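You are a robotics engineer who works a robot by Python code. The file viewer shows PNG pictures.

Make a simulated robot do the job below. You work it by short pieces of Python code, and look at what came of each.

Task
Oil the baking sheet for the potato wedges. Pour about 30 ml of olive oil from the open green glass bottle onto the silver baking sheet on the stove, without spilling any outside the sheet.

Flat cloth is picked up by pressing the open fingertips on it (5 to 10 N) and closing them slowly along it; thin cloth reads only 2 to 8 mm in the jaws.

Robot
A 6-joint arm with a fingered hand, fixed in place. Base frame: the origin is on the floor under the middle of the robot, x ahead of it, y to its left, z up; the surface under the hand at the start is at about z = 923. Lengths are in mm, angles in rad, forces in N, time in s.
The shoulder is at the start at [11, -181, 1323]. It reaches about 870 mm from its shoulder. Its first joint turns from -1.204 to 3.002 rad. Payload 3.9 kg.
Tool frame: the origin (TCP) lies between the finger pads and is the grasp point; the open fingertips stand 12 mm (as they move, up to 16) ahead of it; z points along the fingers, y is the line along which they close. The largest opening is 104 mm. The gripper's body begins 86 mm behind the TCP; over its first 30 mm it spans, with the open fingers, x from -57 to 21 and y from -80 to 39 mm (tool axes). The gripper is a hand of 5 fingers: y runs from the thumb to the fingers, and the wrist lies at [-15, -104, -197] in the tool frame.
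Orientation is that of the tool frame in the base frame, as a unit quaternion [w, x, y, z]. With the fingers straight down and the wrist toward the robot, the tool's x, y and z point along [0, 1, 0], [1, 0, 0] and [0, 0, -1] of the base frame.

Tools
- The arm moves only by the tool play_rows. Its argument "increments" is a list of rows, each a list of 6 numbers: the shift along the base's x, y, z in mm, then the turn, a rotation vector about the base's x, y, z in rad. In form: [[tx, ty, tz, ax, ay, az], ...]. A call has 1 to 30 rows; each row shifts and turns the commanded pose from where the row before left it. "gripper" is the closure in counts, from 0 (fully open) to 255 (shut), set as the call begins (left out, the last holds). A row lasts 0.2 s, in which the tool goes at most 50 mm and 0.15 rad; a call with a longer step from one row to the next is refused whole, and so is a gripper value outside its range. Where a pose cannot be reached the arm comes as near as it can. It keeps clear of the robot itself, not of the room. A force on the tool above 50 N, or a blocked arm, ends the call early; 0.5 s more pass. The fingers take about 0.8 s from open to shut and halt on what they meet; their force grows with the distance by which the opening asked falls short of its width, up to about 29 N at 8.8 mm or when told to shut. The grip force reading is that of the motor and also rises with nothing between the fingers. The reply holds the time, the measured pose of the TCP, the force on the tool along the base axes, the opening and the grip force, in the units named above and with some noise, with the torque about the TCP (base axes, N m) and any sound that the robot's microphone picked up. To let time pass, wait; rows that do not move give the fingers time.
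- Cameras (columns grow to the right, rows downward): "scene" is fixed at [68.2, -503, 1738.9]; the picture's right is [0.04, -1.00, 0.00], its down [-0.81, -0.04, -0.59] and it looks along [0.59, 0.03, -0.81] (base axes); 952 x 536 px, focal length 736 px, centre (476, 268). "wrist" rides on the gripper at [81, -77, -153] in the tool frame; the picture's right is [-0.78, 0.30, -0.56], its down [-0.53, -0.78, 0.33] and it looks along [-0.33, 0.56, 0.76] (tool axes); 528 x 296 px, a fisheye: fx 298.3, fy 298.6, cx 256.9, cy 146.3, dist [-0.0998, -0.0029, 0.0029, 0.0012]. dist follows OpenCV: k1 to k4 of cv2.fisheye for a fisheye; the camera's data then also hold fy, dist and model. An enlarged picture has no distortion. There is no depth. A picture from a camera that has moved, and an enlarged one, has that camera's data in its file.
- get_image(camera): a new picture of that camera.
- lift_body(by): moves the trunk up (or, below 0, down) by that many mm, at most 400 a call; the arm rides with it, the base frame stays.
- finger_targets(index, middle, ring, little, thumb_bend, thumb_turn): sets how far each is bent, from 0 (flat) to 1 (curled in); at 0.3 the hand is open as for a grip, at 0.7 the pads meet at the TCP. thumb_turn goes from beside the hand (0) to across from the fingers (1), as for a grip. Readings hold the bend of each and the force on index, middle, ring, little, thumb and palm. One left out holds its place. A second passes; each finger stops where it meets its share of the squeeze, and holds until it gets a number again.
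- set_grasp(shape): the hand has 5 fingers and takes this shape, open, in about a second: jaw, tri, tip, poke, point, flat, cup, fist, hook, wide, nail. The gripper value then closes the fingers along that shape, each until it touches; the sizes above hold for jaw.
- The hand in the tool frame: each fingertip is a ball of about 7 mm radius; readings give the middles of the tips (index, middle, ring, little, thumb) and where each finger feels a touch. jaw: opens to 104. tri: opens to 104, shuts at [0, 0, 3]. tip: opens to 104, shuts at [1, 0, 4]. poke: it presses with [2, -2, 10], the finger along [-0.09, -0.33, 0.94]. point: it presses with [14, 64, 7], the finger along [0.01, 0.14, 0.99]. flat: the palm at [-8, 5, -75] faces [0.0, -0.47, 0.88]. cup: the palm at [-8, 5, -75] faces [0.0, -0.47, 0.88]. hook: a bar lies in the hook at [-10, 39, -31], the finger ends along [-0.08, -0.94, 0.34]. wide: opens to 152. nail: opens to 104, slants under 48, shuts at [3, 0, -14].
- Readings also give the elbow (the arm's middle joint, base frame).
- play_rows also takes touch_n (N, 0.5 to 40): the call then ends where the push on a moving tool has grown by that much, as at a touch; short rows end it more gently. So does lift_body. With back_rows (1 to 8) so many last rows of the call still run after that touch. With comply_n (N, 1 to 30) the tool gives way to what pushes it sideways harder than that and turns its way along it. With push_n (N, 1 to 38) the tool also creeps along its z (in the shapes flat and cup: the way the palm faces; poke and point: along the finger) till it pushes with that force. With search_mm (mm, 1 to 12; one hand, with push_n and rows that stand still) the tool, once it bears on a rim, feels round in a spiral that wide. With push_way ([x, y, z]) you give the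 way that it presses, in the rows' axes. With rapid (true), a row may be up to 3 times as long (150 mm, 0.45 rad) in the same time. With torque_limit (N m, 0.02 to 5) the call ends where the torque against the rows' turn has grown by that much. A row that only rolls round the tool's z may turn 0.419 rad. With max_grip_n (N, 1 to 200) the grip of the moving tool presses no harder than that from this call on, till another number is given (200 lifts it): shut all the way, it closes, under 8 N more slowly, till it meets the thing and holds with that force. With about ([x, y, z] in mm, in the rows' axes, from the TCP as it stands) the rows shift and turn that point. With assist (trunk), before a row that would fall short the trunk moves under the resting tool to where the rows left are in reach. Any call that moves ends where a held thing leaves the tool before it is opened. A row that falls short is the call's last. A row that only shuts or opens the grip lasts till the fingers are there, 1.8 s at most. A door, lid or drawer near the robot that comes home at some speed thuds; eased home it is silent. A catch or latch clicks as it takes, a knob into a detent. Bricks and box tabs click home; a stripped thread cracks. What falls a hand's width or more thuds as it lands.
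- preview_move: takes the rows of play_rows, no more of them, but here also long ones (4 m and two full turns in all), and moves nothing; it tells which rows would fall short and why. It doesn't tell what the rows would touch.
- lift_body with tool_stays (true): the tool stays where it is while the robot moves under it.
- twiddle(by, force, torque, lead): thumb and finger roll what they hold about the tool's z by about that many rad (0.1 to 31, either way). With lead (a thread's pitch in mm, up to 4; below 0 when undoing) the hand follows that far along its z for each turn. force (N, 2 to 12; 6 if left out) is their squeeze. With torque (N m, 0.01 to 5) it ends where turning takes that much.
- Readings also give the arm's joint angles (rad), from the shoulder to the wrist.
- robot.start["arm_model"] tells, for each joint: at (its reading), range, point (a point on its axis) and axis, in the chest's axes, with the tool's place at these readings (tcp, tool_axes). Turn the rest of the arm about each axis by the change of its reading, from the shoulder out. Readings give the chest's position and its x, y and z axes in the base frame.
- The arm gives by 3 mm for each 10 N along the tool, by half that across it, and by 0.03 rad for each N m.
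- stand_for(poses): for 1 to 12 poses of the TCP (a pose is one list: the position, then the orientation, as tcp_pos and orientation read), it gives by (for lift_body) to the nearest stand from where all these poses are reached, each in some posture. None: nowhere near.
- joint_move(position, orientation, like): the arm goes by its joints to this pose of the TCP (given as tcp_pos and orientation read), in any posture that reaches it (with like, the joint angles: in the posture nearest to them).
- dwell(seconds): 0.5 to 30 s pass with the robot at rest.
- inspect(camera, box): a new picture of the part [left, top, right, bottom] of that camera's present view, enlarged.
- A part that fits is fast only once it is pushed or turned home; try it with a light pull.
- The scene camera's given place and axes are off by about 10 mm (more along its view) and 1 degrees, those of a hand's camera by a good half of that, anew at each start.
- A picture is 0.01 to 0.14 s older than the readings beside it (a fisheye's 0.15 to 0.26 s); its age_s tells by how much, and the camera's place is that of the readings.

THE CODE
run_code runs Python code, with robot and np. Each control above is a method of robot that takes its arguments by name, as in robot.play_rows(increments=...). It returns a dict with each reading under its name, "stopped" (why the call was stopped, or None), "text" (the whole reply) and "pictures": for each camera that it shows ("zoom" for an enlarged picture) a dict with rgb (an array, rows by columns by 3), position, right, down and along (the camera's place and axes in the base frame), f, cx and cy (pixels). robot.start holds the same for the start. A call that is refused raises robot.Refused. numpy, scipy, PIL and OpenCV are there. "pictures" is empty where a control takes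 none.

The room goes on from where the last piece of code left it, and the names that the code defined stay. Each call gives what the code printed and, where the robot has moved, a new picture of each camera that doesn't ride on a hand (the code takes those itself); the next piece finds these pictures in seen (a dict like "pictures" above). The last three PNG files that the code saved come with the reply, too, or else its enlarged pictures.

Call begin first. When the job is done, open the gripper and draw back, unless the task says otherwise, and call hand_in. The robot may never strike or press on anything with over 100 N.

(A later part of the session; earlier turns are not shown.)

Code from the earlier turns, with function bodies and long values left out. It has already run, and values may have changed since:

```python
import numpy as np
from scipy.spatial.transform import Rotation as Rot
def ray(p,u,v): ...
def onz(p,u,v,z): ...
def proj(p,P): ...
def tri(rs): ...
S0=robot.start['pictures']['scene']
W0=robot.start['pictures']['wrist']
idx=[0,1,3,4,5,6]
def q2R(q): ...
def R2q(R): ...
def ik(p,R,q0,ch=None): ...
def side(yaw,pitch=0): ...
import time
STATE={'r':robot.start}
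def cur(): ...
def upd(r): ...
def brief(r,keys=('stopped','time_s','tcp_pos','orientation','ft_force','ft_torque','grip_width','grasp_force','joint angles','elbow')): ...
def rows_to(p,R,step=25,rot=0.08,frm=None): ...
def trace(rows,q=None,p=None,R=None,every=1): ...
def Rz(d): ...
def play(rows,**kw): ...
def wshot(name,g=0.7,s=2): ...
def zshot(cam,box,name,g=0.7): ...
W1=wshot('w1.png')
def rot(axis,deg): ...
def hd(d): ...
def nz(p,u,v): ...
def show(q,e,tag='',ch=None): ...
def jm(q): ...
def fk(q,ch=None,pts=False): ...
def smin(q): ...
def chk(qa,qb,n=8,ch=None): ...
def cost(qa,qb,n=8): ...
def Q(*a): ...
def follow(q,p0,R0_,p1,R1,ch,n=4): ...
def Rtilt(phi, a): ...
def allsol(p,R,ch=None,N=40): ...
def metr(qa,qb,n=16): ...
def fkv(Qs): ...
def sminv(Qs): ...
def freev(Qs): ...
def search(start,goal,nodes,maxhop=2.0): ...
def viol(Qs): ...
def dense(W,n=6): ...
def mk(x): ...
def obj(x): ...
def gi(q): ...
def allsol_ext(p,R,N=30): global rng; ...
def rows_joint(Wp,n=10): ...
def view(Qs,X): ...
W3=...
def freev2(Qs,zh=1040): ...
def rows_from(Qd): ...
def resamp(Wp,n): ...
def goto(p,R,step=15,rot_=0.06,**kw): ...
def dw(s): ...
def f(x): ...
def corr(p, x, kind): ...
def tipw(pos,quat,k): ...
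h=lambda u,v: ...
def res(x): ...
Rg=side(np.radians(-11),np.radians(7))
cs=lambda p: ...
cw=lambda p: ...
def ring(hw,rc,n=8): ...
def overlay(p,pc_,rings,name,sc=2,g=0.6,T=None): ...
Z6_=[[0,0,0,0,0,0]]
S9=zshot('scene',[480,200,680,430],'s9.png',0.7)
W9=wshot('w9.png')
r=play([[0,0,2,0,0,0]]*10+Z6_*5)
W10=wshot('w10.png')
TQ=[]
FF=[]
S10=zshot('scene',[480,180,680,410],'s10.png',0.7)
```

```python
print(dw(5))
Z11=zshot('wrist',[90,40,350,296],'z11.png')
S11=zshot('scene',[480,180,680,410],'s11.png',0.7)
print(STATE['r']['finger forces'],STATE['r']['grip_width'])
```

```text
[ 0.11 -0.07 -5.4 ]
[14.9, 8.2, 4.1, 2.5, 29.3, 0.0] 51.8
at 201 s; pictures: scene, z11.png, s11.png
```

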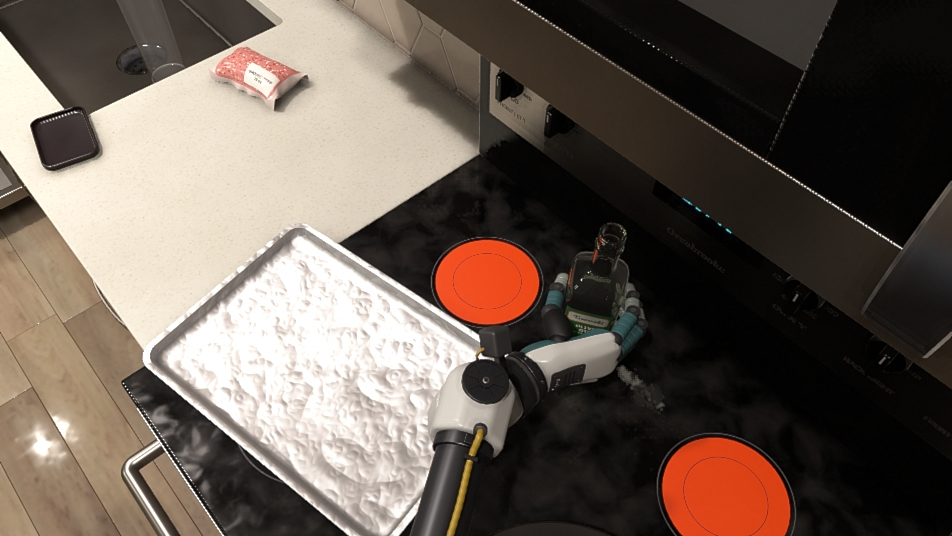

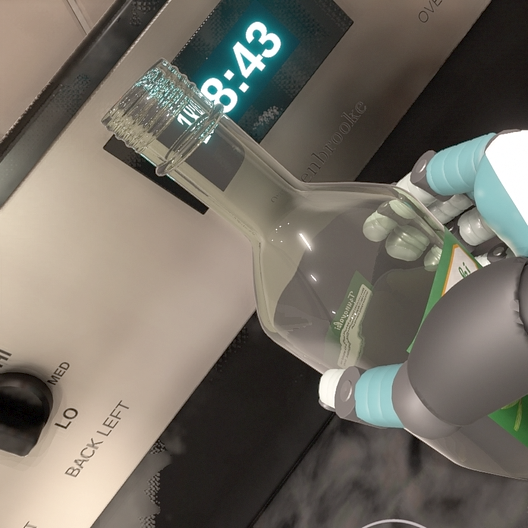

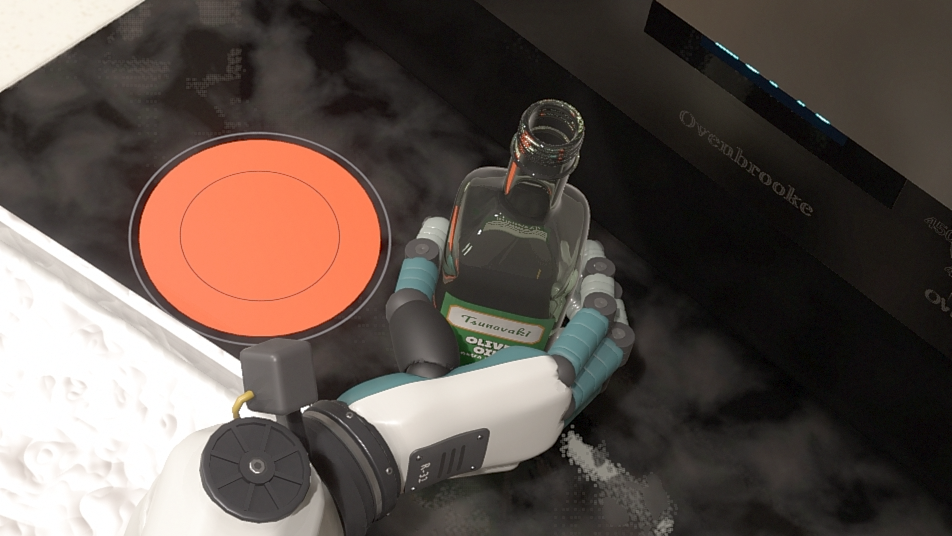

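```python
r=play([[0,0,2,0,0,0]]*5+Z6_*5);print(r['mean force'],r['finger forces'],r['tcp_pos'])
Za=zshot('wrist',[90,40,350,296],'za.png')
print(dw(5))
r=play(([[0,0,8,0,0,0]]+Z6_+[[0,0,-8,0,0,0]]+Z6_)*3+Z6_*3);print(r['mean force'],r['finger forces'],r['tcp_pos'])
Zb=zshot('wrist',[90,40,350,296],'zb.png')
print(r['text'])
```

```text
[0.01, 0.25, -5.46] [14.9, 8.2, 3.7, 2.6, 29.4, 0.0] [568.3, -623.8, 1051.3]
[-0.05  0.04 -5.38]
[-0.02, -0.03, -5.56] [15.4, 7.5, 3.9, 2.5, 29.1, 0.0] [569.3, -623.3, 1049.5]
time_s: 211.0
tcp_pos: [569.3, -623.3, 1049.5]
orientation: [0.062, 0.747, -0.069, 0.658]
ft_force: [0.2, 0.6, -5.2]
mean force: [-0.02, -0.03, -5.56]
ft_torque: [-0.03, -0.05, -0.02]
grip_width: 51.7
grasp_force: 28.7
shape: jaw
bend: [0.48, 0.48, 0.49, 0.51, 0.51, 1.0]
finger forces: [15.4, 7.5, 3.9, 2.5, 29.1, 0.0]
fingertips: [[4.2, 36.4, 4.2], [-12.2, 35.6, 3.9], [-27.6, 35.3, -0.2], [-42.4, 34.2, -11.3], [-0.1, -36.9, 2.7]]
touch: [[5.1, 31.5, 4.2], [-11.0, 30.8, 4.2], [-28.2, 31.6, 0.2], [-42.9, 29.0, -12.1], [-1.4, -33.5, 3.3]]
joint angles: [0.234, 0.794, 0.0, 1.314, 2.559, 0.668, -0.283]
elbow: [90.3, -417.6, 1127.8]
joints allow a turn about the tool's z of: [0.175, -1.047]
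trunk travel left (down, up): [-453.0, 4.0]
chest position: [-27.8, -6.5, 1346.9]
chest axes: [[1.0, 0.0, -0.0015], [0.0, 1.0, 0.0047], [0.0015, -0.0047, 1.0]]
at 211 s; pictures: scene, za.png, zb.png
```

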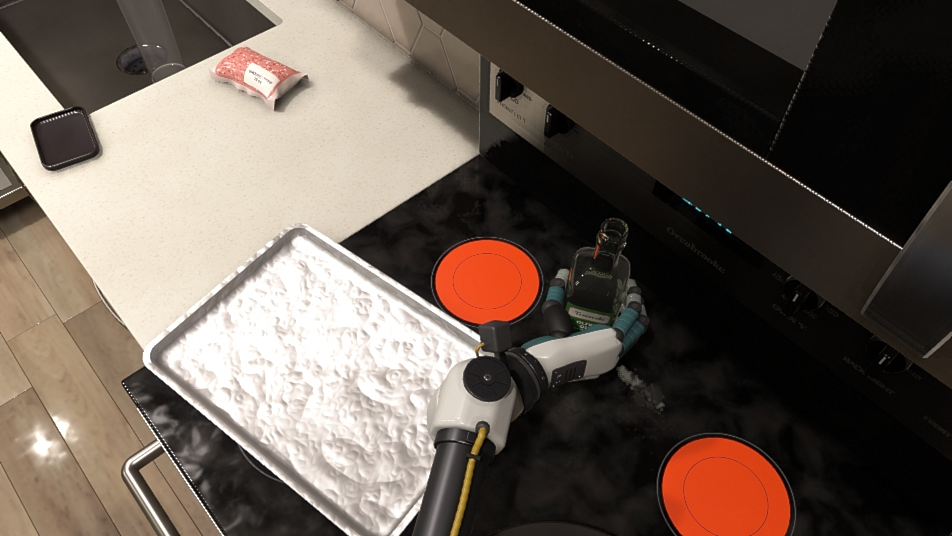

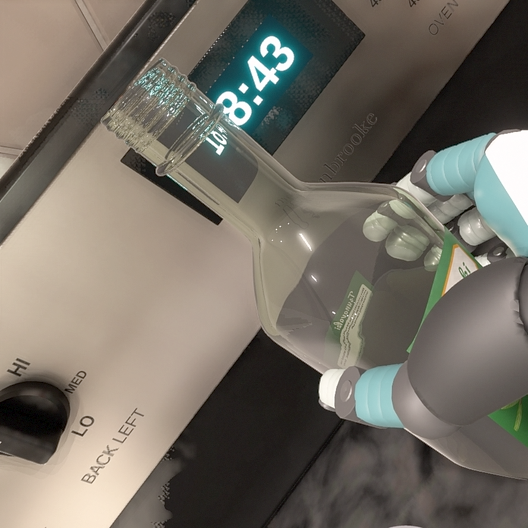

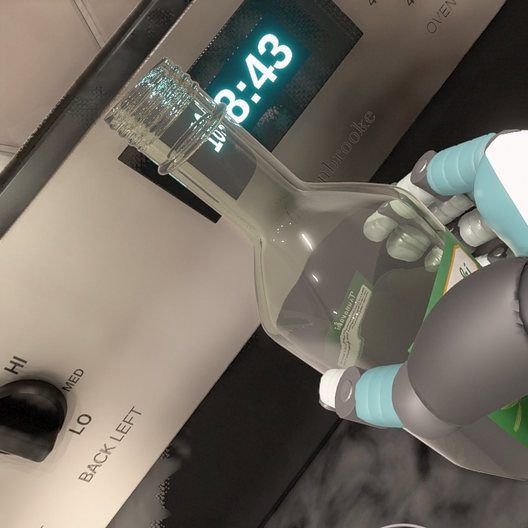

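```python
r=play([[0,0,-2,0,0,0]]*5)
for i in range(12):
    r=play([[0,0,-1.5,0,0,0]]+Z6_*4)
    print(r['tcp_pos'],r['mean force'],r['ft_torque'],r['finger forces'])
    if r['mean force'][2]>11: break
Za=zshot('wrist',[90,40,350,296],'za.png')
```

```text
[568.1, -624.3, 1037.9] [-0.16, 0.07, -5.29] [-0.07, -0.04, -0.01] [15.5, 7.7, 4.0, 2.1, 29.0, 0.0]
[567.2, -623.2, 1036.6] [-0.16, -0.13, -5.25] [-0.03, -0.03, 0.0] [15.3, 7.6, 4.1, 2.4, 29.4, 0.1]
[568.0, -624.1, 1034.3] [-0.18, -0.28, -5.12] [-0.02, -0.02, -0.02] [15.0, 7.8, 4.2, 2.7, 29.7, 0.1]
[568.1, -623.9, 1035.0] [-0.06, -0.11, -3.54] [-0.04, 0.05, 0.01] [15.0, 7.9, 4.4, 2.8, 29.7, 0.1]
[567.6, -623.1, 1033.4] [0.29, 0.55, -0.39] [-0.07, 0.05, 0.03] [15.0, 7.7, 4.2, 2.1, 29.4, 0.0]
[567.3, -623.3, 1033.0] [1.01, 0.59, 2.69] [-0.06, 0.06, -0.01] [15.0, 7.5, 4.0, 2.1, 29.2, 0.1]
[569.1, -624.5, 1032.9] [0.79, 0.28, 3.79] [-0.12, 0.11, 0.01] [15.0, 7.5, 3.8, 2.3, 29.2, 0.0]
[568.9, -623.6, 1031.4] [1.37, 0.17, 5.78] [-0.11, 0.06, -0.01] [14.8, 7.6, 4.0, 1.9, 29.1, 0.1]
[569.7, -624.5, 1032.3] [1.45, 0.06, 6.34] [-0.11, 0.1, 0.0] [14.8, 7.6, 4.3, 1.9, 29.1, 0.0]
[569.4, -624.4, 1031.8] [1.95, 0.4, 7.62] [-0.15, 0.12, -0.01] [14.8, 7.6, 4.3, 2.1, 29.0, 0.0]
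[569.6, -624.2, 1031.0] [1.81, 0.47, 9.07] [-0.2, 0.14, 0.0] [14.5, 7.6, 4.3, 2.2, 29.2, 0.0]
[569.7, -624.1, 1030.8] [2.26, -0.07, 11.21] [-0.19, 0.11, 0.05] [14.5, 7.5, 4.3, 2.1, 29.4, 0.0]
at 226 s; pictures: scene, za.png
```

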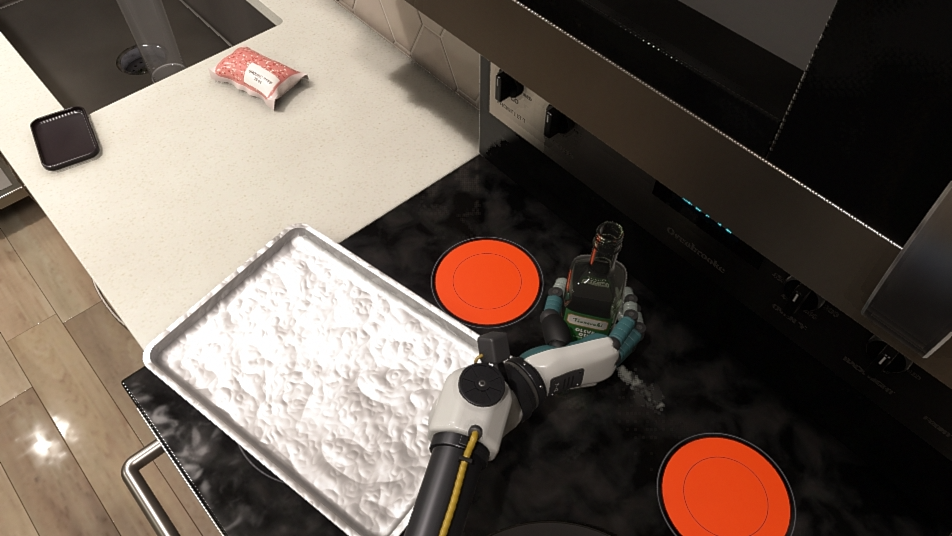

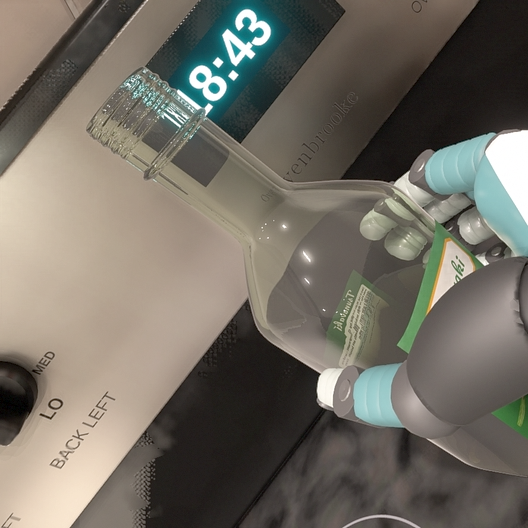

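```python
r=play([[0,0,1.5,0,0,0]]*4+Z6_*4);print(r['tcp_pos'],r['mean force'])
for gN in (12,5,2):
    r=play(Z6_*4,gripper=255,max_grip_n=gN);print(gN,r['grip_width'],r['grasp_force'],r['mean force'],r['tcp_pos'])
r=play(Z6_*4,gripper=85);print(r['grip_width'],r['mean force'])
r=play(Z6_*4,gripper=40);print(r['text'])
S12=zshot('scene',[480,200,680,430],'s12.png',0.7);W12=wshot('w12.png')
```

```text
[568.3, -624.0, 1032.4] [1.75, 0.36, 4.25]
12 57.7 11.4 [1.57, 0.71, 4.3] [568.2, -623.8, 1032.3]
5 61.5 5.5 [0.96, 0.82, 3.45] [567.6, -625.1, 1030.8]
2 61.7 1.9 [0.91, 0.79, 2.3] [568.7, -625.1, 1030.1]
70.1 [-0.05, 0.12, 0.01]
time_s: 234.6
tcp_pos: [568.7, -625.0, 1030.1]
orientation: [0.061, 0.746, -0.069, 0.659]
ft_force: [0.3, 0.4, 0.4]
mean force: [0.26, -0.15, 0.09]
ft_torque: [0.04, -0.01, -0.01]
grip_width: 88.0
grasp_force: 0.1
shape: jaw
bend: [0.36, 0.36, 0.37, 0.37, 0.36, 0.98]
finger forces: [0.0, 0.0, 0.0, 0.0, 0.0, 0.1]
fingertips: [[6.2, 50.6, 3.6], [-10.8, 51.2, 4.0], [-26.9, 51.6, 0.8], [-42.9, 51.0, -15.6], [0.6, -52.3, 2.9]]
joint angles: [0.244, 0.757, 0.0, 1.257, 2.482, 0.63, -0.232]
elbow: [95.2, -408.2, 1121.2]
joints allow a turn about the tool's z of: [0.175, -0.873]
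trunk travel left (down, up): [-451.0, 7.0]
chest position: [-29.7, -6.4, 1347.5]
chest axes: [[1.0, 0.0, -0.0009], [0.0, 1.0, 0.004], [0.0009, -0.004, 1.0]]
at 235 s; pictures: scene, s12.png, w12.png
```

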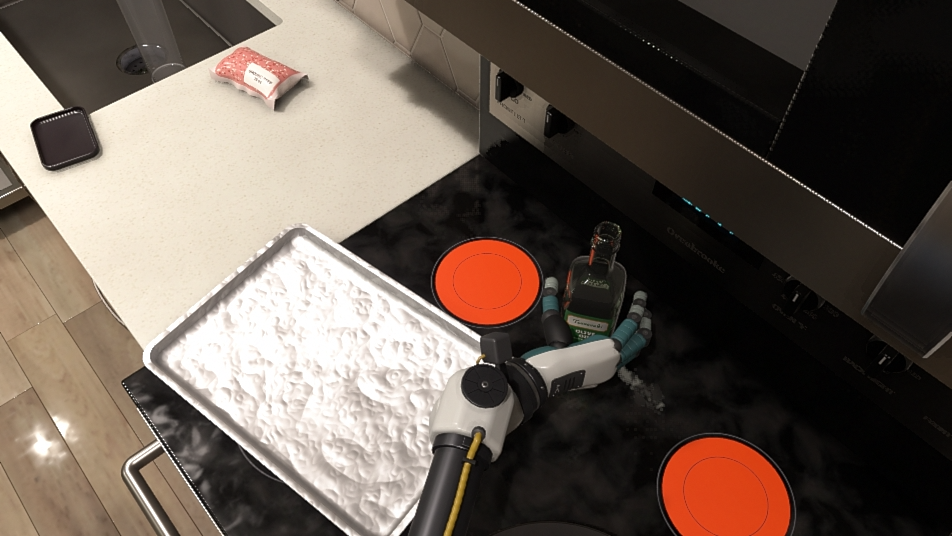

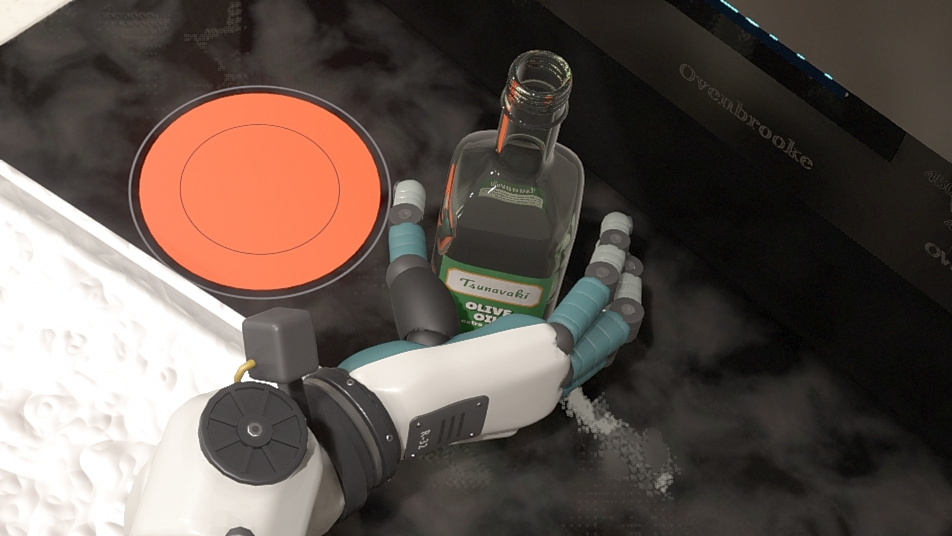

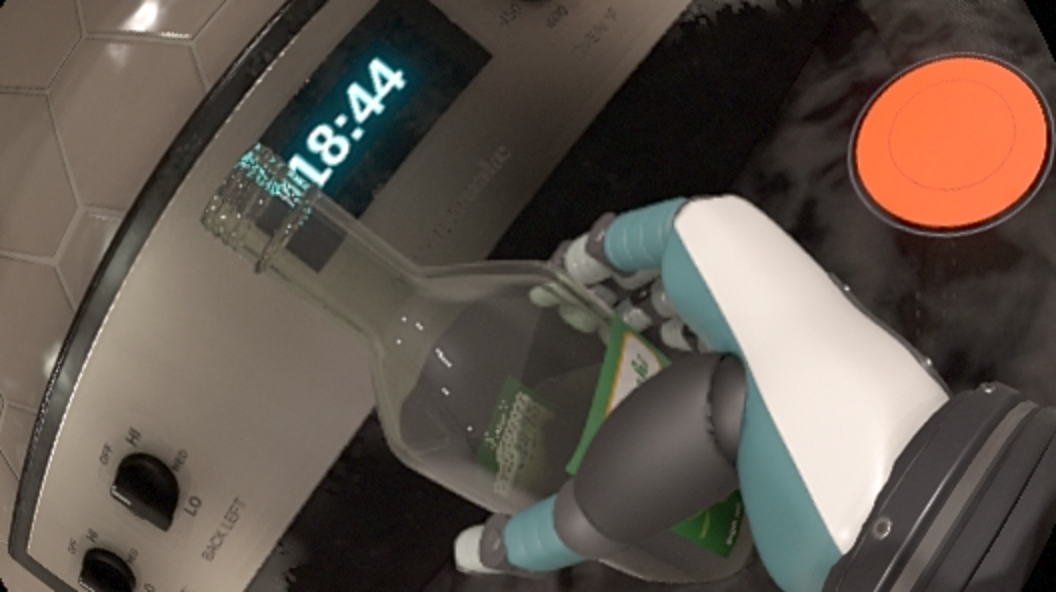

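```python
m,e=tri([ray(cs(S12),541,74),ray(cw(W12),*h(230,183))]);print(m,e)
G2=np.array([m[0]+1,m[1],1013.])
r=goto(G2,Rg,step=3,touch_n=4);brief(r)
r=play(Z6_*3,gripper=85,max_grip_n=5)
r=play(Z6_*5,gripper=255,max_grip_n=5);print(r['finger forces'],r['mean force'],r['touch'])
r=play(Z6_*4,gripper=255,max_grip_n=14)
r=play(Z6_*8,gripper=255,max_grip_n=200);print(r['finger forces'],r['mean force'],r['touch'],r['tcp_pos'])
pG,RG,qG=cur()
Zg=zshot('wrist',[60,40,350,296],'zg.png')
for i in range(4):
    r=play([[0,0,1.5,0,0,0]]*2+Z6_*4);print(r['tcp_pos'],r['mean force'],r['finger forces'])
Zh=zshot('wrist',[60,40,350,296],'zh.png')
```

```text
[ 563.65  -622.342 1147.541] [np.float64(0.5416108135659038), np.float64(0.541610813565859)]
{'stopped': None, 'time_s': 236.2, 'tcp_pos': [563.0, -621.7, 1012.4], 'orientation': [0.063, 0.746, -0.073, 0.659], 'ft_force': [-0.1, 0.3, -0.8], 'ft_torque': [0.03, 0.0, 0.0], 'grip_width': 88.0, 'grasp_force': 0.1, 'joint angles': [0.239, 0.724, 0.0, 1.234, 2.414, 0.625, -0.182], 'elbow': [98.4, -401.4, 1114.8]}
[1.7, 1.6, 0.4, 0.9, 5.2, 0.0] [-0.01, 0.13, -0.09] [[6.1, 31.8, 3.2], [-11.1, 32.3, 4.4], [-27.4, 31.4, -0.7], [-41.5, 30.6, -12.1], [-0.1, -34.1, 2.6]]
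[15.4, 9.1, 3.7, 2.1, 29.8, 0.1] [0.24, -0.34, 0.43] [[4.9, 32.6, 4.4], [-11.0, 31.4, 4.3], [-27.6, 32.3, 0.1], [-41.4, 31.2, -13.0], [0.2, -32.6, 2.2]] [563.0, -621.6, 1012.4]
[565.0, -621.7, 1012.9] [0.46, -0.38, -5.31] [14.2, 8.9, 3.8, 3.1, 30.0, 0.0]
[565.0, -622.6, 1016.7] [-0.17, -0.21, -5.6] [14.3, 9.1, 3.9, 2.8, 30.0, 0.0]
[565.9, -621.4, 1018.9] [0.18, -0.05, -5.24] [14.4, 8.4, 4.3, 2.3, 29.4, 0.1]
[565.6, -622.3, 1022.6] [-0.11, -0.34, -5.3] [15.1, 8.2, 4.0, 2.5, 29.6, 0.0]
at 247 s; pictures: scene, zg.png, zh.png
```

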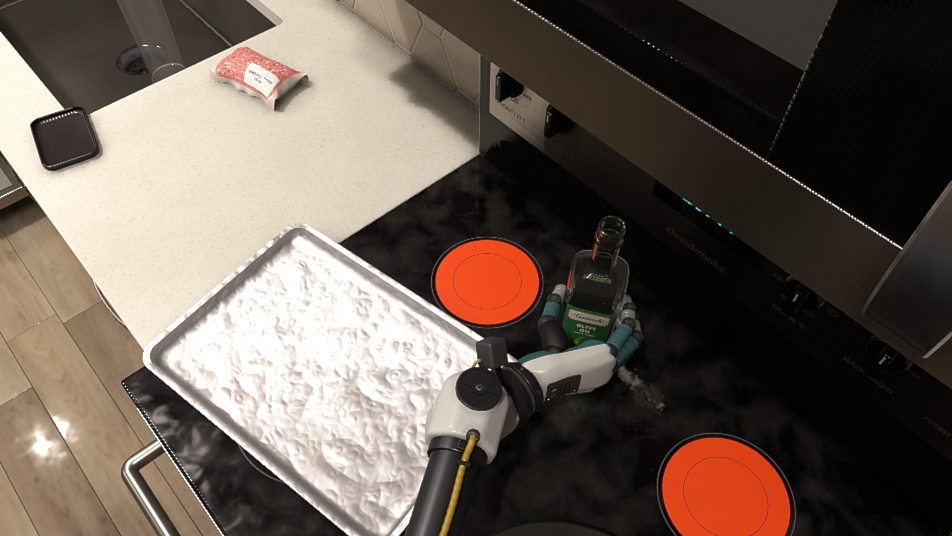

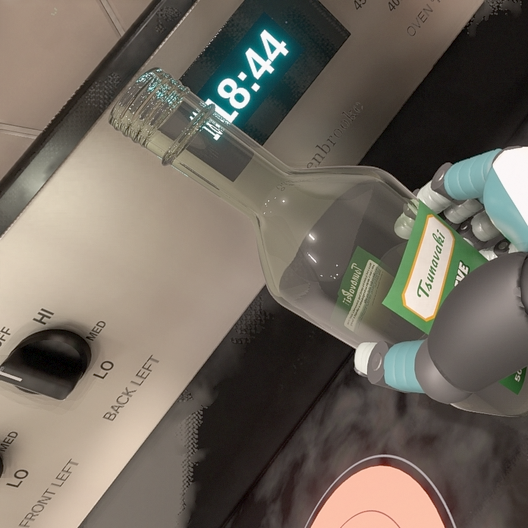

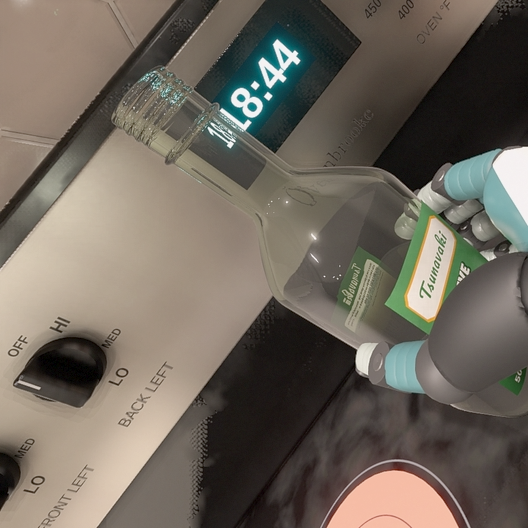

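```python
mT=RG.T@(m-pG);RB=RG.T@Rz(-11)   # mouth and bottle axes in the tool frame
print('mouth in tool',mT,'axis',RB[:,2])
Sx=seen['scene']
C1=tri([ray(cs(S0),299,224),ray(cw(W0),*h(440,103))]);C2=tri([ray(cs(S0),524,370),ray(cw(W1),*h(363,205)),ray(cw(W3),*h(790,183))]);C4=tri([ray(cs(S0),143,357),ray(cw(W0),*h(208,172))]);print(C1,C2,C4)
cc=[onz(cs(S0),u,v,945) for u,v in [(300,220),(528,372),(139,357)]];print(cc)
SC=(cc[1]+cc[2])/2;dl=cc[0]-cc[1];print('centre',SC,np.linalg.norm(dl),np.degrees(np.arctan2(dl[1],dl[0])),np.linalg.norm(cc[0]-cc[2]))
# inner volume model
gx=np.arange(-30,30.1,1.0);gz=np.arange(-219.5,0,1.0);X,Y,Zz=np.meshgrid(gx,gx,gz,indexing='ij')
hw=np.interp(Zz,[-220,-92,-58,0],[29.5,29.5,10.5,10.5]);rc=np.interp(Zz,[-220,-92,-58,0],[10,10,10.5,10.5])
ins=np.hypot(np.maximum(abs(X)-(hw-rc),0),np.maximum(abs(Y)-(hw-rc),0))<=rc
VP=np.stack([X[ins],Y[ins],Zz[ins]],1);print('capacity',len(VP)/1000)
def cap(up):  # up: world up in the bottle's axes
    return (VP@up<-10.5*np.hypot(up[0],up[1])).sum()/1000
for roll in (0,23):
    print(roll,[(a,round(cap(np.array([np.sin(np.radians(a))*np.sin(np.radians(roll)),-np.sin(np.radians(a))*np.cos(np.radians(roll)),np.cos(np.radians(a))])))) for a in (70,74,78,80,82,83,84,85,86,87,88,90)])
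print([(z,(VP[:,2]<z).sum()/1000) for z in (-150,-140,-130,-120)])
```

```text
mouth in tool [134.183   0.904 -16.07 ] axis [ 0.992  0.002 -0.125]
(array([ 742.717, -221.96 ,  923.997]), [np.float64(3.2724205213528985), np.float64(3.2724205213528874)]) (array([ 510.323, -548.245,  942.409]), [np.float64(0.5982077138722999), np.float64(5.0298641515188), np.float64(5.087697222662136)]) (array([509.076, -74.446, 930.449]), [np.float64(0.8321472281248856), np.float64(0.832147228124818)])
[array([ 729.077, -231.393,  945.   ]), array([ 506.772, -552.465,  945.   ]), array([501.958, -77.145, 945.   ])]
centre [ 504.365 -314.805  945.   ] 390.52126602714503 55.301859107323615 274.54591763638496
capacity 510.508
0 [(70, 493), (74, 469), (78, 422), (80, 382), (82, 335), (83, 312), (84, 289), (85, 265), (86, 242), (87, 220), (88, 197), (90, 152)]
23 [(70, 492), (74, 469), (78, 424), (80, 387), (82, 341), (83, 317), (84, 292), (85, 267), (86, 242), (87, 218), (88, 193), (90, 144)]
[(-150, np.float64(237.79)), (-140, np.float64(271.76)), (-130, np.float64(305.73)), (-120, np.float64(339.7))]
at 247 s; pictures: none, as the robot has not moved
```

```python
PHI=55.3
Rup=RG.copy()
LIP=np.array([504,-315,0.])+40*hd(PHI)
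def pose(a,zt=None,Ru=None):
    Ru=Rup if Ru is None else Ru
    R=Rtilt(PHI,a)@Ru
    z=np.interp(a,[0,30,45,60,75,85,95],[1070,1070,1064,1052,1034,1022,1022]) if zt is None else zt
    xy=LIP-135*np.sin(np.radians(max(a,75)))*hd(PHI)
    return np.array([xy[0],xy[1],z]),R
q=cur()[2]
HB=np.array([[0,-45,3],[0,-62,-20],[0,-62,-45],[0,-50,-80],[81,-77,-153],[6,55,-20],[-45,55,-30],[-50,20,-90]],float)
BB=mT+np.c_[ring(32.5,12),np.full(32,-226)]@RB.T
for tag,(p,R) in [('lift',(pG+[0,0,55],RG)),('mid',(np.array([510,-510,1070.]),RG))]+[(a,pose(a)) for a in (0,20,40,60,75,85,90)]:
    q,e=ik(p,R,q);pp,RR,P,A=fkv(q[None]);P=P[0];A=A[0]
    fe=P[3]+A[3]*((P[4]-P[3])@A[3])
    print(tag,q[idx].round(2),round(e,1),sminv(q[None]).round(),'elb',P[2].round(),'fore_end',fe.round(),'wr',P[4].round(),'hand zmin',(p+HB@R.T)[:,2].min().round(),'base zmin',(p+BB@R.T)[:,2].min().round(),'mouth',(p+R@mT).round())
```

```text
lift [ 0.2   0.84  1.39  2.62  0.73 -0.3 ] 0.0 [69.] elb [  85. -432. 1135.] fore_end [ 383. -494. 1137.] wr [ 389. -481. 1077.] hand zmin 1027.0 base zmin 977.0 mouth [ 564. -622. 1203.]
mid [-0.05  0.8   1.86  2.57  1.08 -0.3 ] 0.0 [84.] elb [  29. -425. 1115.] fore_end [ 330. -383. 1139.] wr [ 336. -369. 1079.] hand zmin 1029.0 base zmin 979.0 mouth [ 511. -511. 1205.]
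0 [-0.21  0.5   2.21  2.34  1.22 -0.49] 0.0 [72.] elb [ -20. -344. 1056.] fore_end [ 264. -269. 1136.] wr [ 279. -249. 1079.] hand zmin 1029.0 base zmin 979.0 mouth [ 453. -390. 1205.]
20 [-0.22  0.45  2.21  2.21  1.18 -0.81] 0.0 [70.] elb [ -23. -331. 1049.] fore_end [ 263. -263. 1130.] wr [ 280. -247. 1073.] hand zmin 1053.0 base zmin 971.0 mouth [ 480. -352. 1197.]
40 [-0.23  0.41  2.19  2.08  1.1  -1.1 ] 0.0 [68.] elb [ -27. -317. 1044.] fore_end [ 261. -257. 1120.] wr [ 280. -247. 1062.] hand zmin 1036.0 base zmin 971.0 mouth [ 503. -319. 1170.]
60 [-0.24  0.36  2.15  1.94  0.99 -1.35] 0.0 [65.] elb [ -33. -302. 1038.] fore_end [ 261. -253. 1101.] wr [ 279. -249. 1042.] hand zmin 1011.0 base zmin 973.0 mouth [ 520. -294. 1120.]
75 [-0.25  0.31  2.09  1.81  0.9  -1.51] 0.0 [60.] elb [ -37. -288. 1034.] fore_end [ 262. -250. 1080.] wr [ 277. -251. 1020.] hand zmin 987.0 base zmin 973.0 mouth [ 528. -283. 1069.]
85 [-0.26  0.3   2.05  1.74  0.85 -1.6 ] 0.0 [56.] elb [ -41. -285. 1034.] fore_end [ 260. -251. 1066.] wr [ 273. -257. 1006.] hand zmin 973.0 base zmin 975.0 mouth [ 528. -283. 1034.]
90 [-0.26  0.3   2.05  1.72  0.83 -1.67] 0.0 [55.] elb [ -42. -285. 1034.] fore_end [ 259. -251. 1065.] wr [ 272. -258. 1005.] hand zmin 973.0 base zmin 983.0 mouth [ 528. -283. 1022.]
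at 247 s; pictures: none, as the robot has not moved
```

```python
def smooth_rows(p,R,n,frm=None):
    p0,Rc=frm if frm else cur()[:2]
    dp=np.array(p,float)-p0;rv=Rot.from_matrix(R@Rc.T).as_rotvec()
    w=np.sin(np.pi*(np.arange(n)+0.5)/n);w/=w.sum()
    return [[float(x) for x in np.r_[dp*k,rv*k]] for k in w]
def sgo(p,R,n=20,**kw):
    rows=smooth_rows(p,R,n)
    pv=robot.preview_move(increments=rows)['text']
    if not pv.startswith('every'): print(pv);return None
    return play(rows+Z6_*2,**kw)
r=sgo(pG+[0,0,58],RG,10);brief(r)
p,R=pose(0)
r=sgo(p+[0,0,3],R,26);brief(r);print(r['finger forces'])
Zi=zshot('wrist',[60,40,350,296],'zi.png')
Si=zshot('scene',[300,230,480,400],'si.png',1.0)
```

```text
{'stopped': None, 'time_s': 249.6, 'tcp_pos': [562.7, -621.6, 1071.5], 'orientation': [0.067, 0.747, -0.072, 0.658], 'ft_force': [-0.2, -0.4, -5.3], 'ft_torque': [0.02, 0.03, 0.0], 'grip_width': 51.1, 'grasp_force': 28.9, 'joint angles': [0.195, 0.848, 0.0, 1.403, 2.634, 0.74, -0.309], 'elbow': [82.2, -429.9, 1139.3]}
{'stopped': None, 'time_s': 256.0, 'tcp_pos': [453.4, -388.9, 1075.1], 'orientation': [0.066, 0.747, -0.071, 0.658], 'ft_force': [0.0, 0.4, -4.8], 'ft_torque': [0.0, 0.01, -0.01], 'grip_width': 51.3, 'grasp_force': 28.9, 'joint angles': [-0.202, 0.51, 0.0, 2.213, 2.351, 1.227, -0.501], 'elbow': [-18.4, -341.9, 1057.4]}
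[14.7, 8.1, 3.7, 2.5, 28.8, 0.0]
at 256 s; pictures: scene, zi.png, si.png
```

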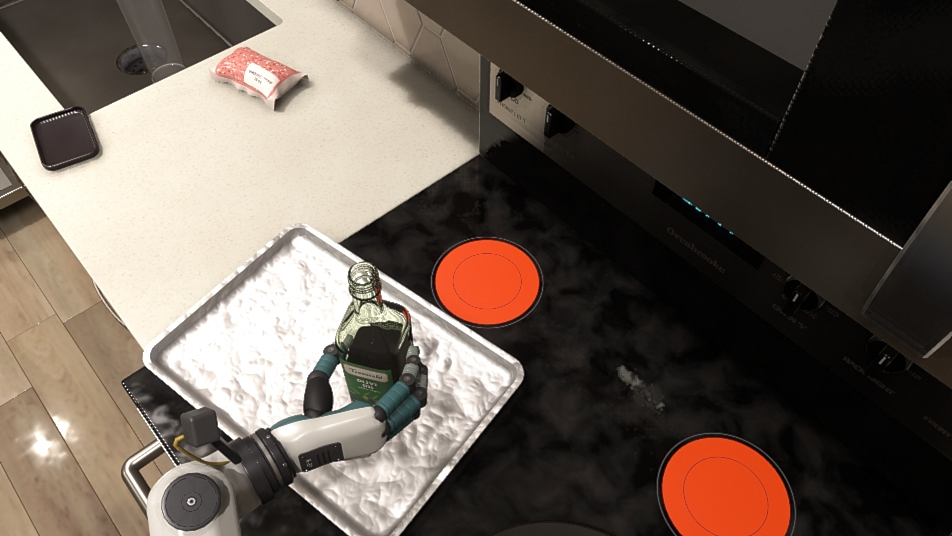

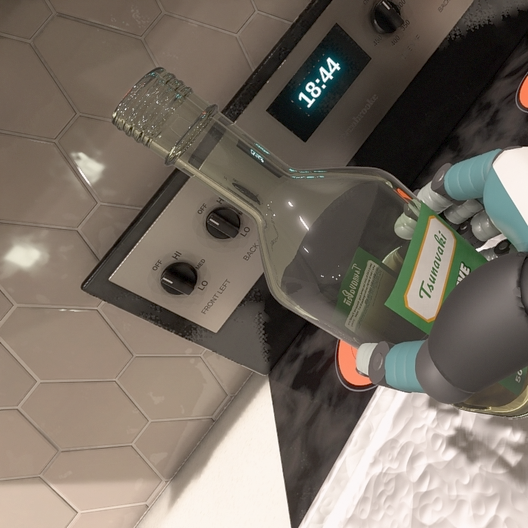

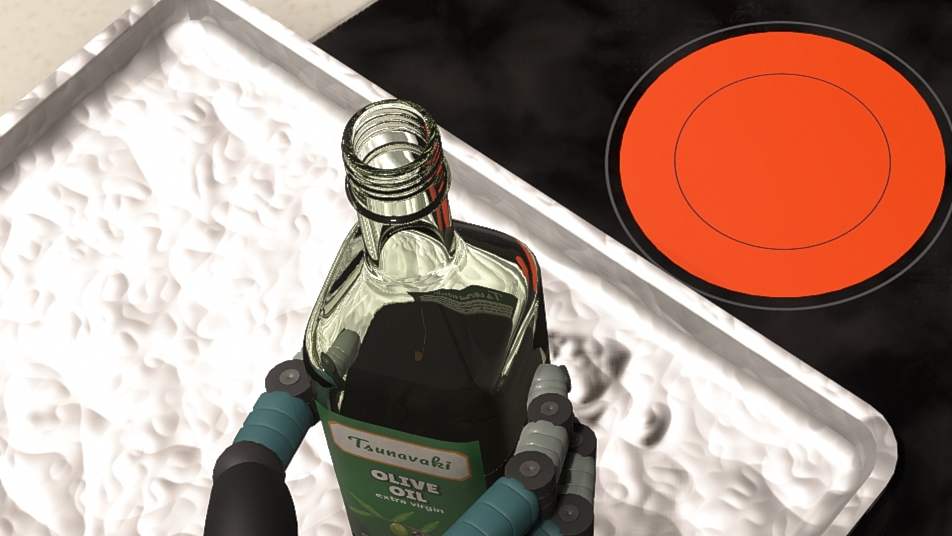

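```python
t=time.time()
B0=np.array([dw(30) for i in range(5)]);print(B0,B0.mean(0),B0.std(0),time.time()-t)
L0=zshot('wrist',[210,150,330,270],'l0.png',0.55);L0b=zshot('wrist',[260,200,380,296],'l0b.png',0.55);rL0=STATE['r']
Sb=robot.get_image(camera='scene')['pictures']['scene']
print(rL0['finger forces'])
```

```text
[[-0.05  0.01 -5.42]
 [-0.02  0.06 -5.37]
 [-0.01  0.01 -5.41]
 [ 0.   -0.02 -5.44]
 [ 0.07  0.03 -5.4 ]] [-0.002  0.018 -5.408] [0.04  0.026 0.023] 231.75743579864502
[14.4, 8.1, 4.1, 3.0, 29.7, 0.0]
at 406 s; pictures: scene, l0.png, l0b.png
```

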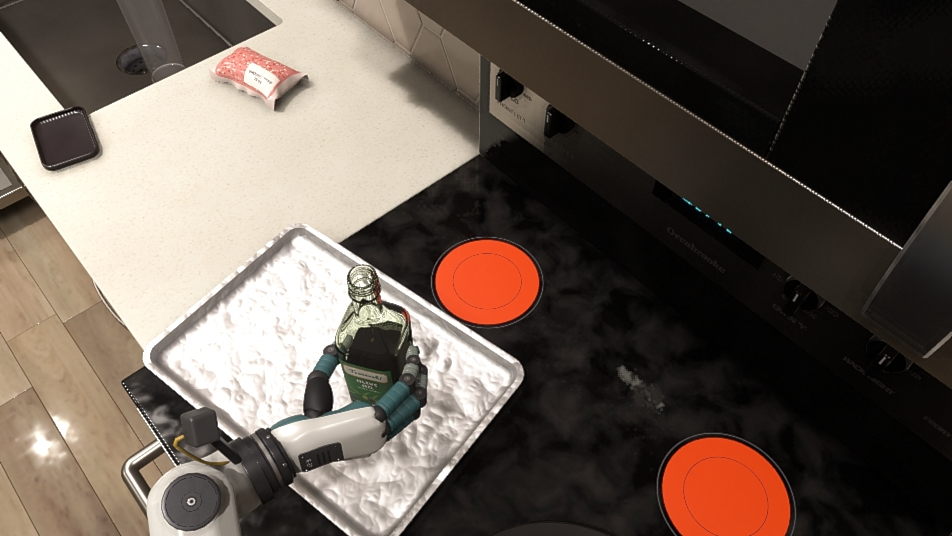

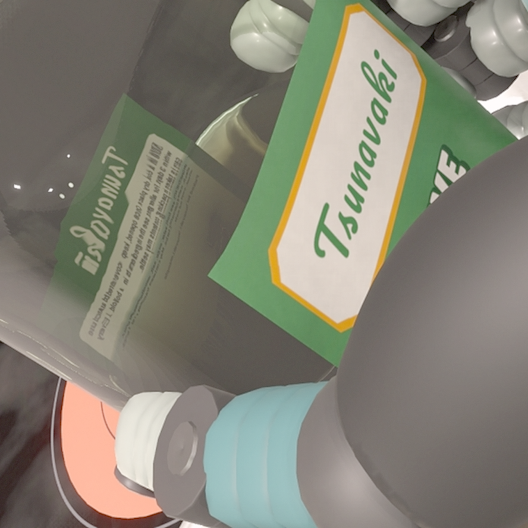

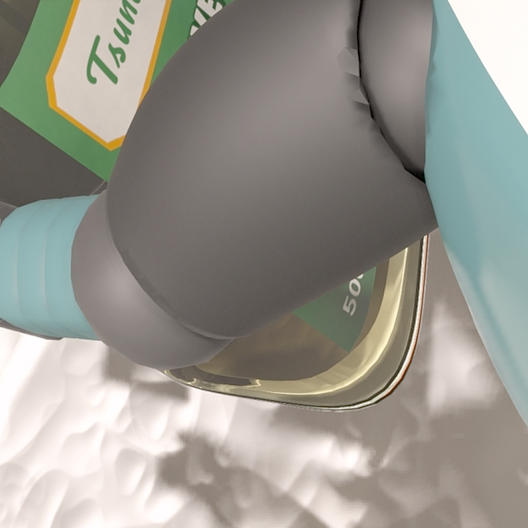

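```python
def tilt_now():
    p,R,q=cur();ax=R@RB[:,2];return np.degrees(np.arccos(ax[2]))
def tilt_rows(a0,a1,n):
    w=np.r_[0,np.cumsum(np.sin(np.pi*(np.arange(n)+0.5)/n))];w/=w[-1]
    ps=[pose(a0+(a1-a0)*k) for k in w]
    return [[float(x) for x in np.r_[b[0]-a[0],Rot.from_matrix(b[1]@a[1].T).as_rotvec()]] for a,b in zip(ps[:-1],ps[1:])]
print(robot.preview_move(increments=tilt_rows(0,92,25))['text'])
r=play(tilt_rows(0,40,20)+Z6_*5);brief(r);print(r['finger forces'],r['mean force'],tilt_now())
Za=zshot('wrist',[60,40,350,296],'za.png')
r=play(tilt_rows(40,65,18)+Z6_*5);brief(r);print(r['finger forces'],r['mean force'],tilt_now())
Zb=zshot('wrist',[60,40,350,296],'zb.png')
Wb=wshot('wb.png')
```

```text
every row is in reach
fingertips at the last pose, as now bent (base frame): [[468.0, -398.0, 1056.0], [457.0, -411.0, 1058.0], [443.0, -421.0, 1061.0], [425.0, -424.0, 1066.0], [437.0, -387.0, 989.0]]
{'stopped': None, 'time_s': 411.1, 'tcp_pos': [451.2, -389.3, 1069.4], 'orientation': [0.282, 0.812, 0.127, 0.495], 'ft_force': [0.4, -0.9, -5.4], 'ft_torque': [0.05, -0.07, 0.02], 'grip_width': 51.2, 'grasp_force': 29.6, 'joint angles': [-0.222, 0.421, 0.0, 2.197, 2.103, 1.115, -1.107], 'elbow': [-27.6, -316.8, 1046.6]}
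[14.6, 8.2, 3.3, 1.6, 30.7, 0.0] [-0.14, -0.2, -5.38] 39.50521721444577
{'stopped': None, 'time_s': 415.8, 'tcp_pos': [452.4, -388.0, 1048.4], 'orientation': [0.406, 0.802, 0.249, 0.359], 'ft_force': [0.4, -0.2, -5.2], 'ft_torque': [0.09, -0.04, -0.02], 'grip_width': 51.2, 'grasp_force': 28.2, 'joint angles': [-0.239, 0.351, 0.0, 2.135, 1.913, 0.969, -1.417], 'elbow': [-34.5, -296.2, 1036.9]}
[14.4, 7.9, 3.2, 1.4, 31.2, 0.1] [0.11, -0.04, -5.53] 64.89152089925845
at 416 s; pictures: scene, za.png, zb.png, wb.png
```

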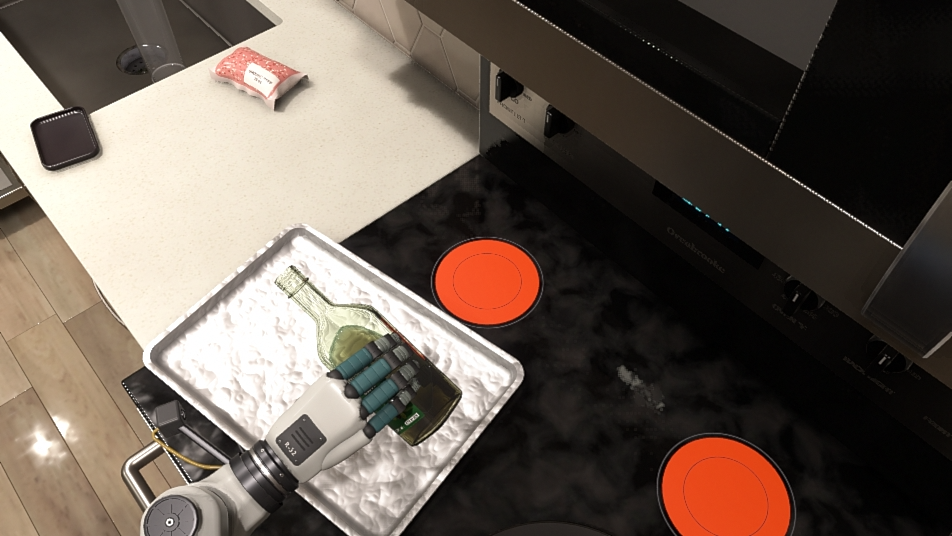

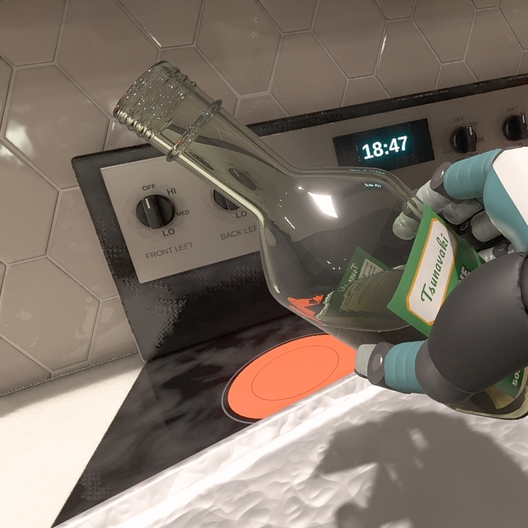

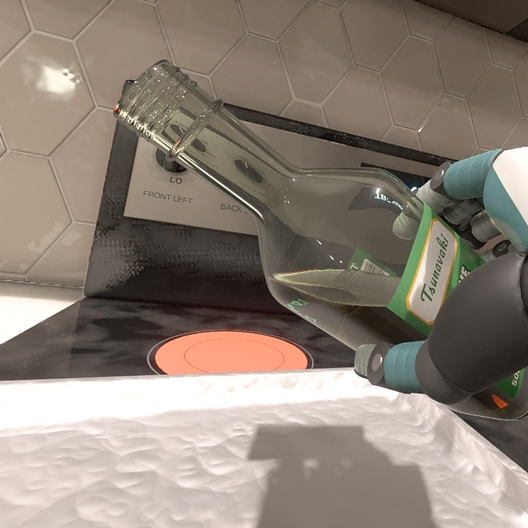

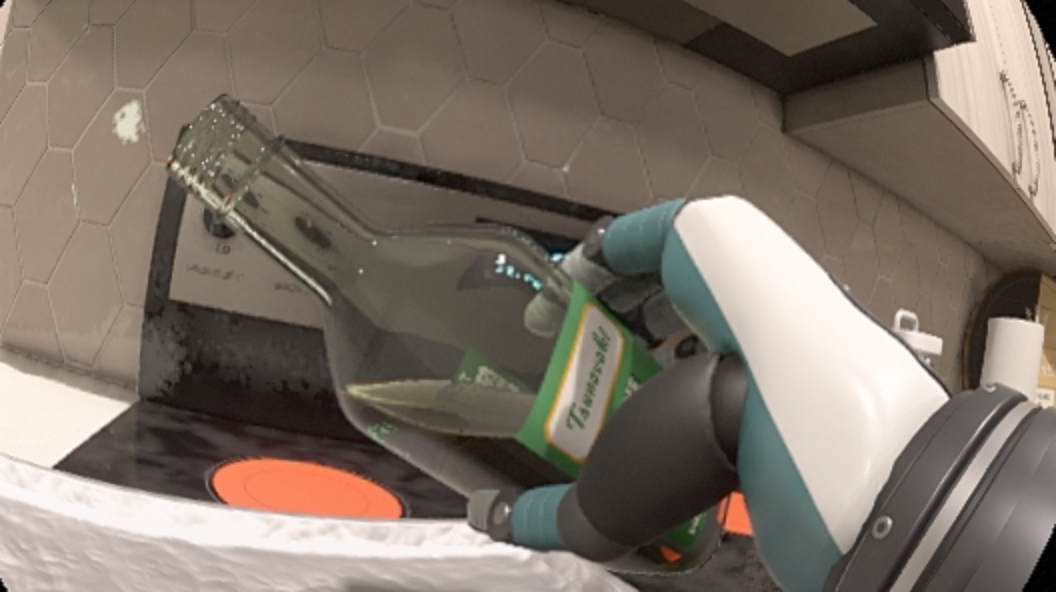

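```python
ACMD=65
def tilt_to(a,n=10,hold=3):
    global ACMD
    r=play(tilt_rows(ACMD,a,n)+Z6_*hold);ACMD=a;return r
r=tilt_to(72,8)
Za=zshot('wrist',[40,30,300,290],'za.png')
r=tilt_to(76,8);brief(r);print(r['finger forces'],tilt_now())
Zb=zshot('wrist',[40,30,300,290],'zb.png')
B1=np.array([dw(30) for i in range(2)]);print(B1)
Sc=zshot('scene',[230,230,480,400],'sc.png',1.0)
```

```text
{'stopped': None, 'time_s': 420.5, 'tcp_pos': [450.9, -388.5, 1036.9], 'orientation': [0.451, 0.787, 0.299, 0.296], 'ft_force': [0.1, 0.7, -5.2], 'ft_torque': [0.03, -0.04, -0.01], 'grip_width': 51.0, 'grasp_force': 29.0, 'joint angles': [-0.248, 0.325, 0.0, 2.096, 1.833, 0.902, -1.532], 'elbow': [-37.2, -286.3, 1036.6]}
[14.0, 7.4, 3.2, 2.7, 32.1, 0.0] 75.59472124124851
[[ 0.05  0.01 -5.32]
 [ 0.    0.05 -5.39]]
at 481 s; pictures: scene, za.png, zb.png, sc.png
```

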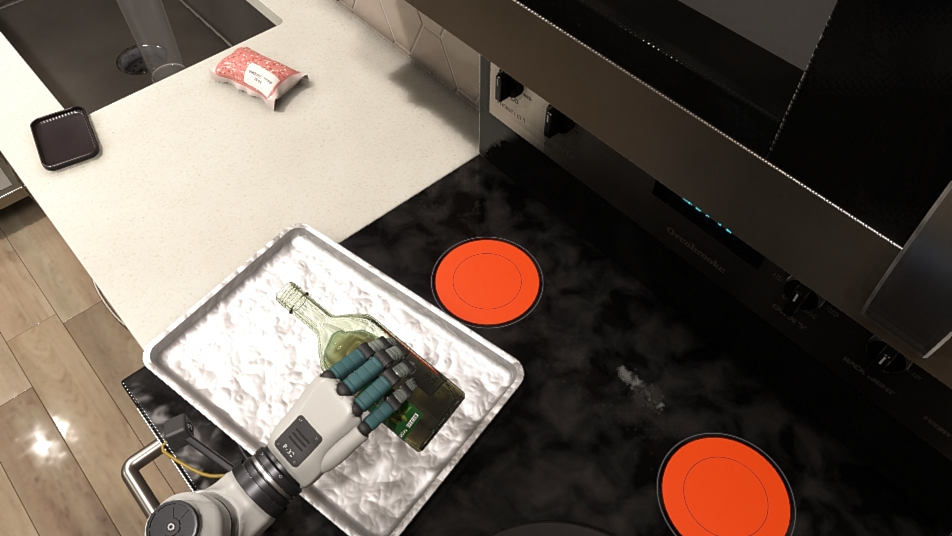

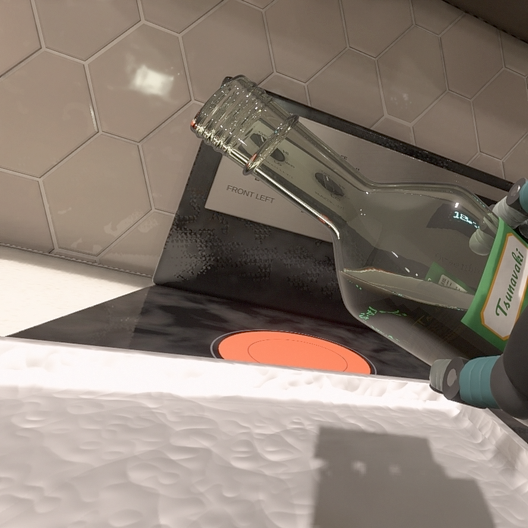

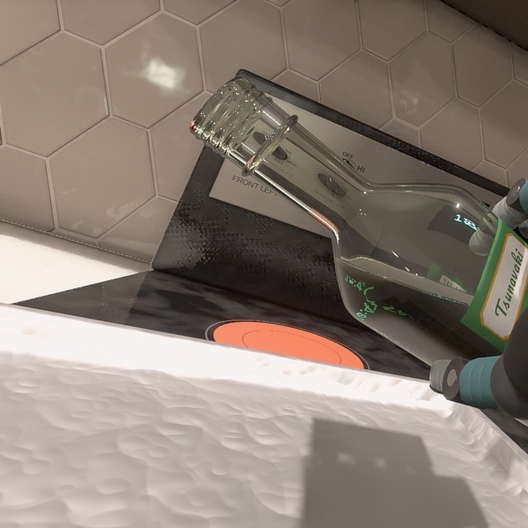

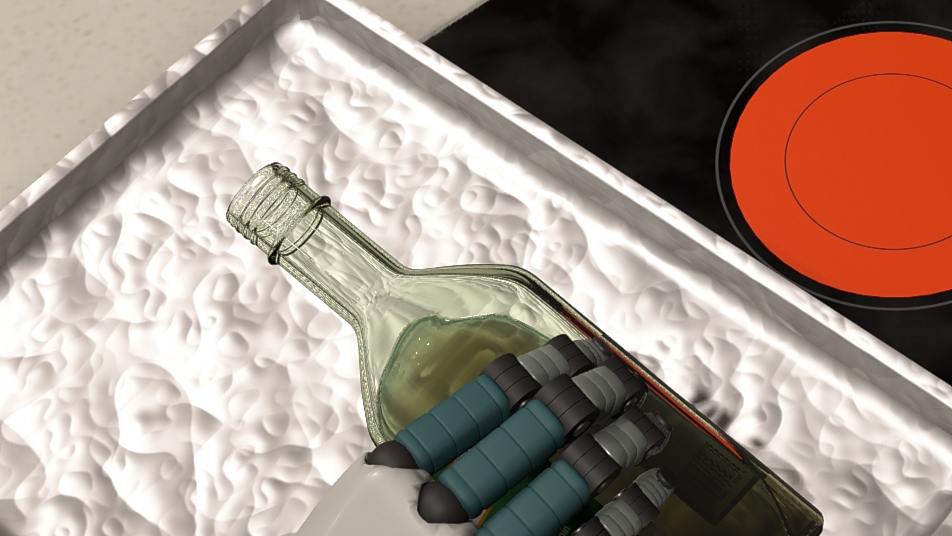

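```python
r=tilt_to(80,8);print(tilt_now())
Za=zshot('wrist',[40,30,240,230],'za.png')
r=tilt_to(82,6);brief(r);print(r['finger forces'],tilt_now())
Zb=zshot('wrist',[40,30,240,230],'zb.png')
Sc=zshot('scene',[240,250,420,370],'sc.png',1.0)
```

```text
79.8635324419725
{'stopped': None, 'time_s': 484.7, 'tcp_pos': [450.0, -392.6, 1030.7], 'orientation': [0.477, 0.775, 0.324, 0.258], 'ft_force': [0.5, 0.0, -5.9], 'ft_torque': [0.04, -0.02, 0.0], 'grip_width': 50.3, 'grasp_force': 28.5, 'joint angles': [-0.258, 0.325, 0.0, 2.077, 1.789, 0.873, -1.587], 'elbow': [-40.4, -288.0, 1034.0]}
[13.4, 8.1, 3.1, 2.5, 32.3, 0.0] 81.75213530066279
at 485 s; pictures: scene, za.png, zb.png, sc.png
```

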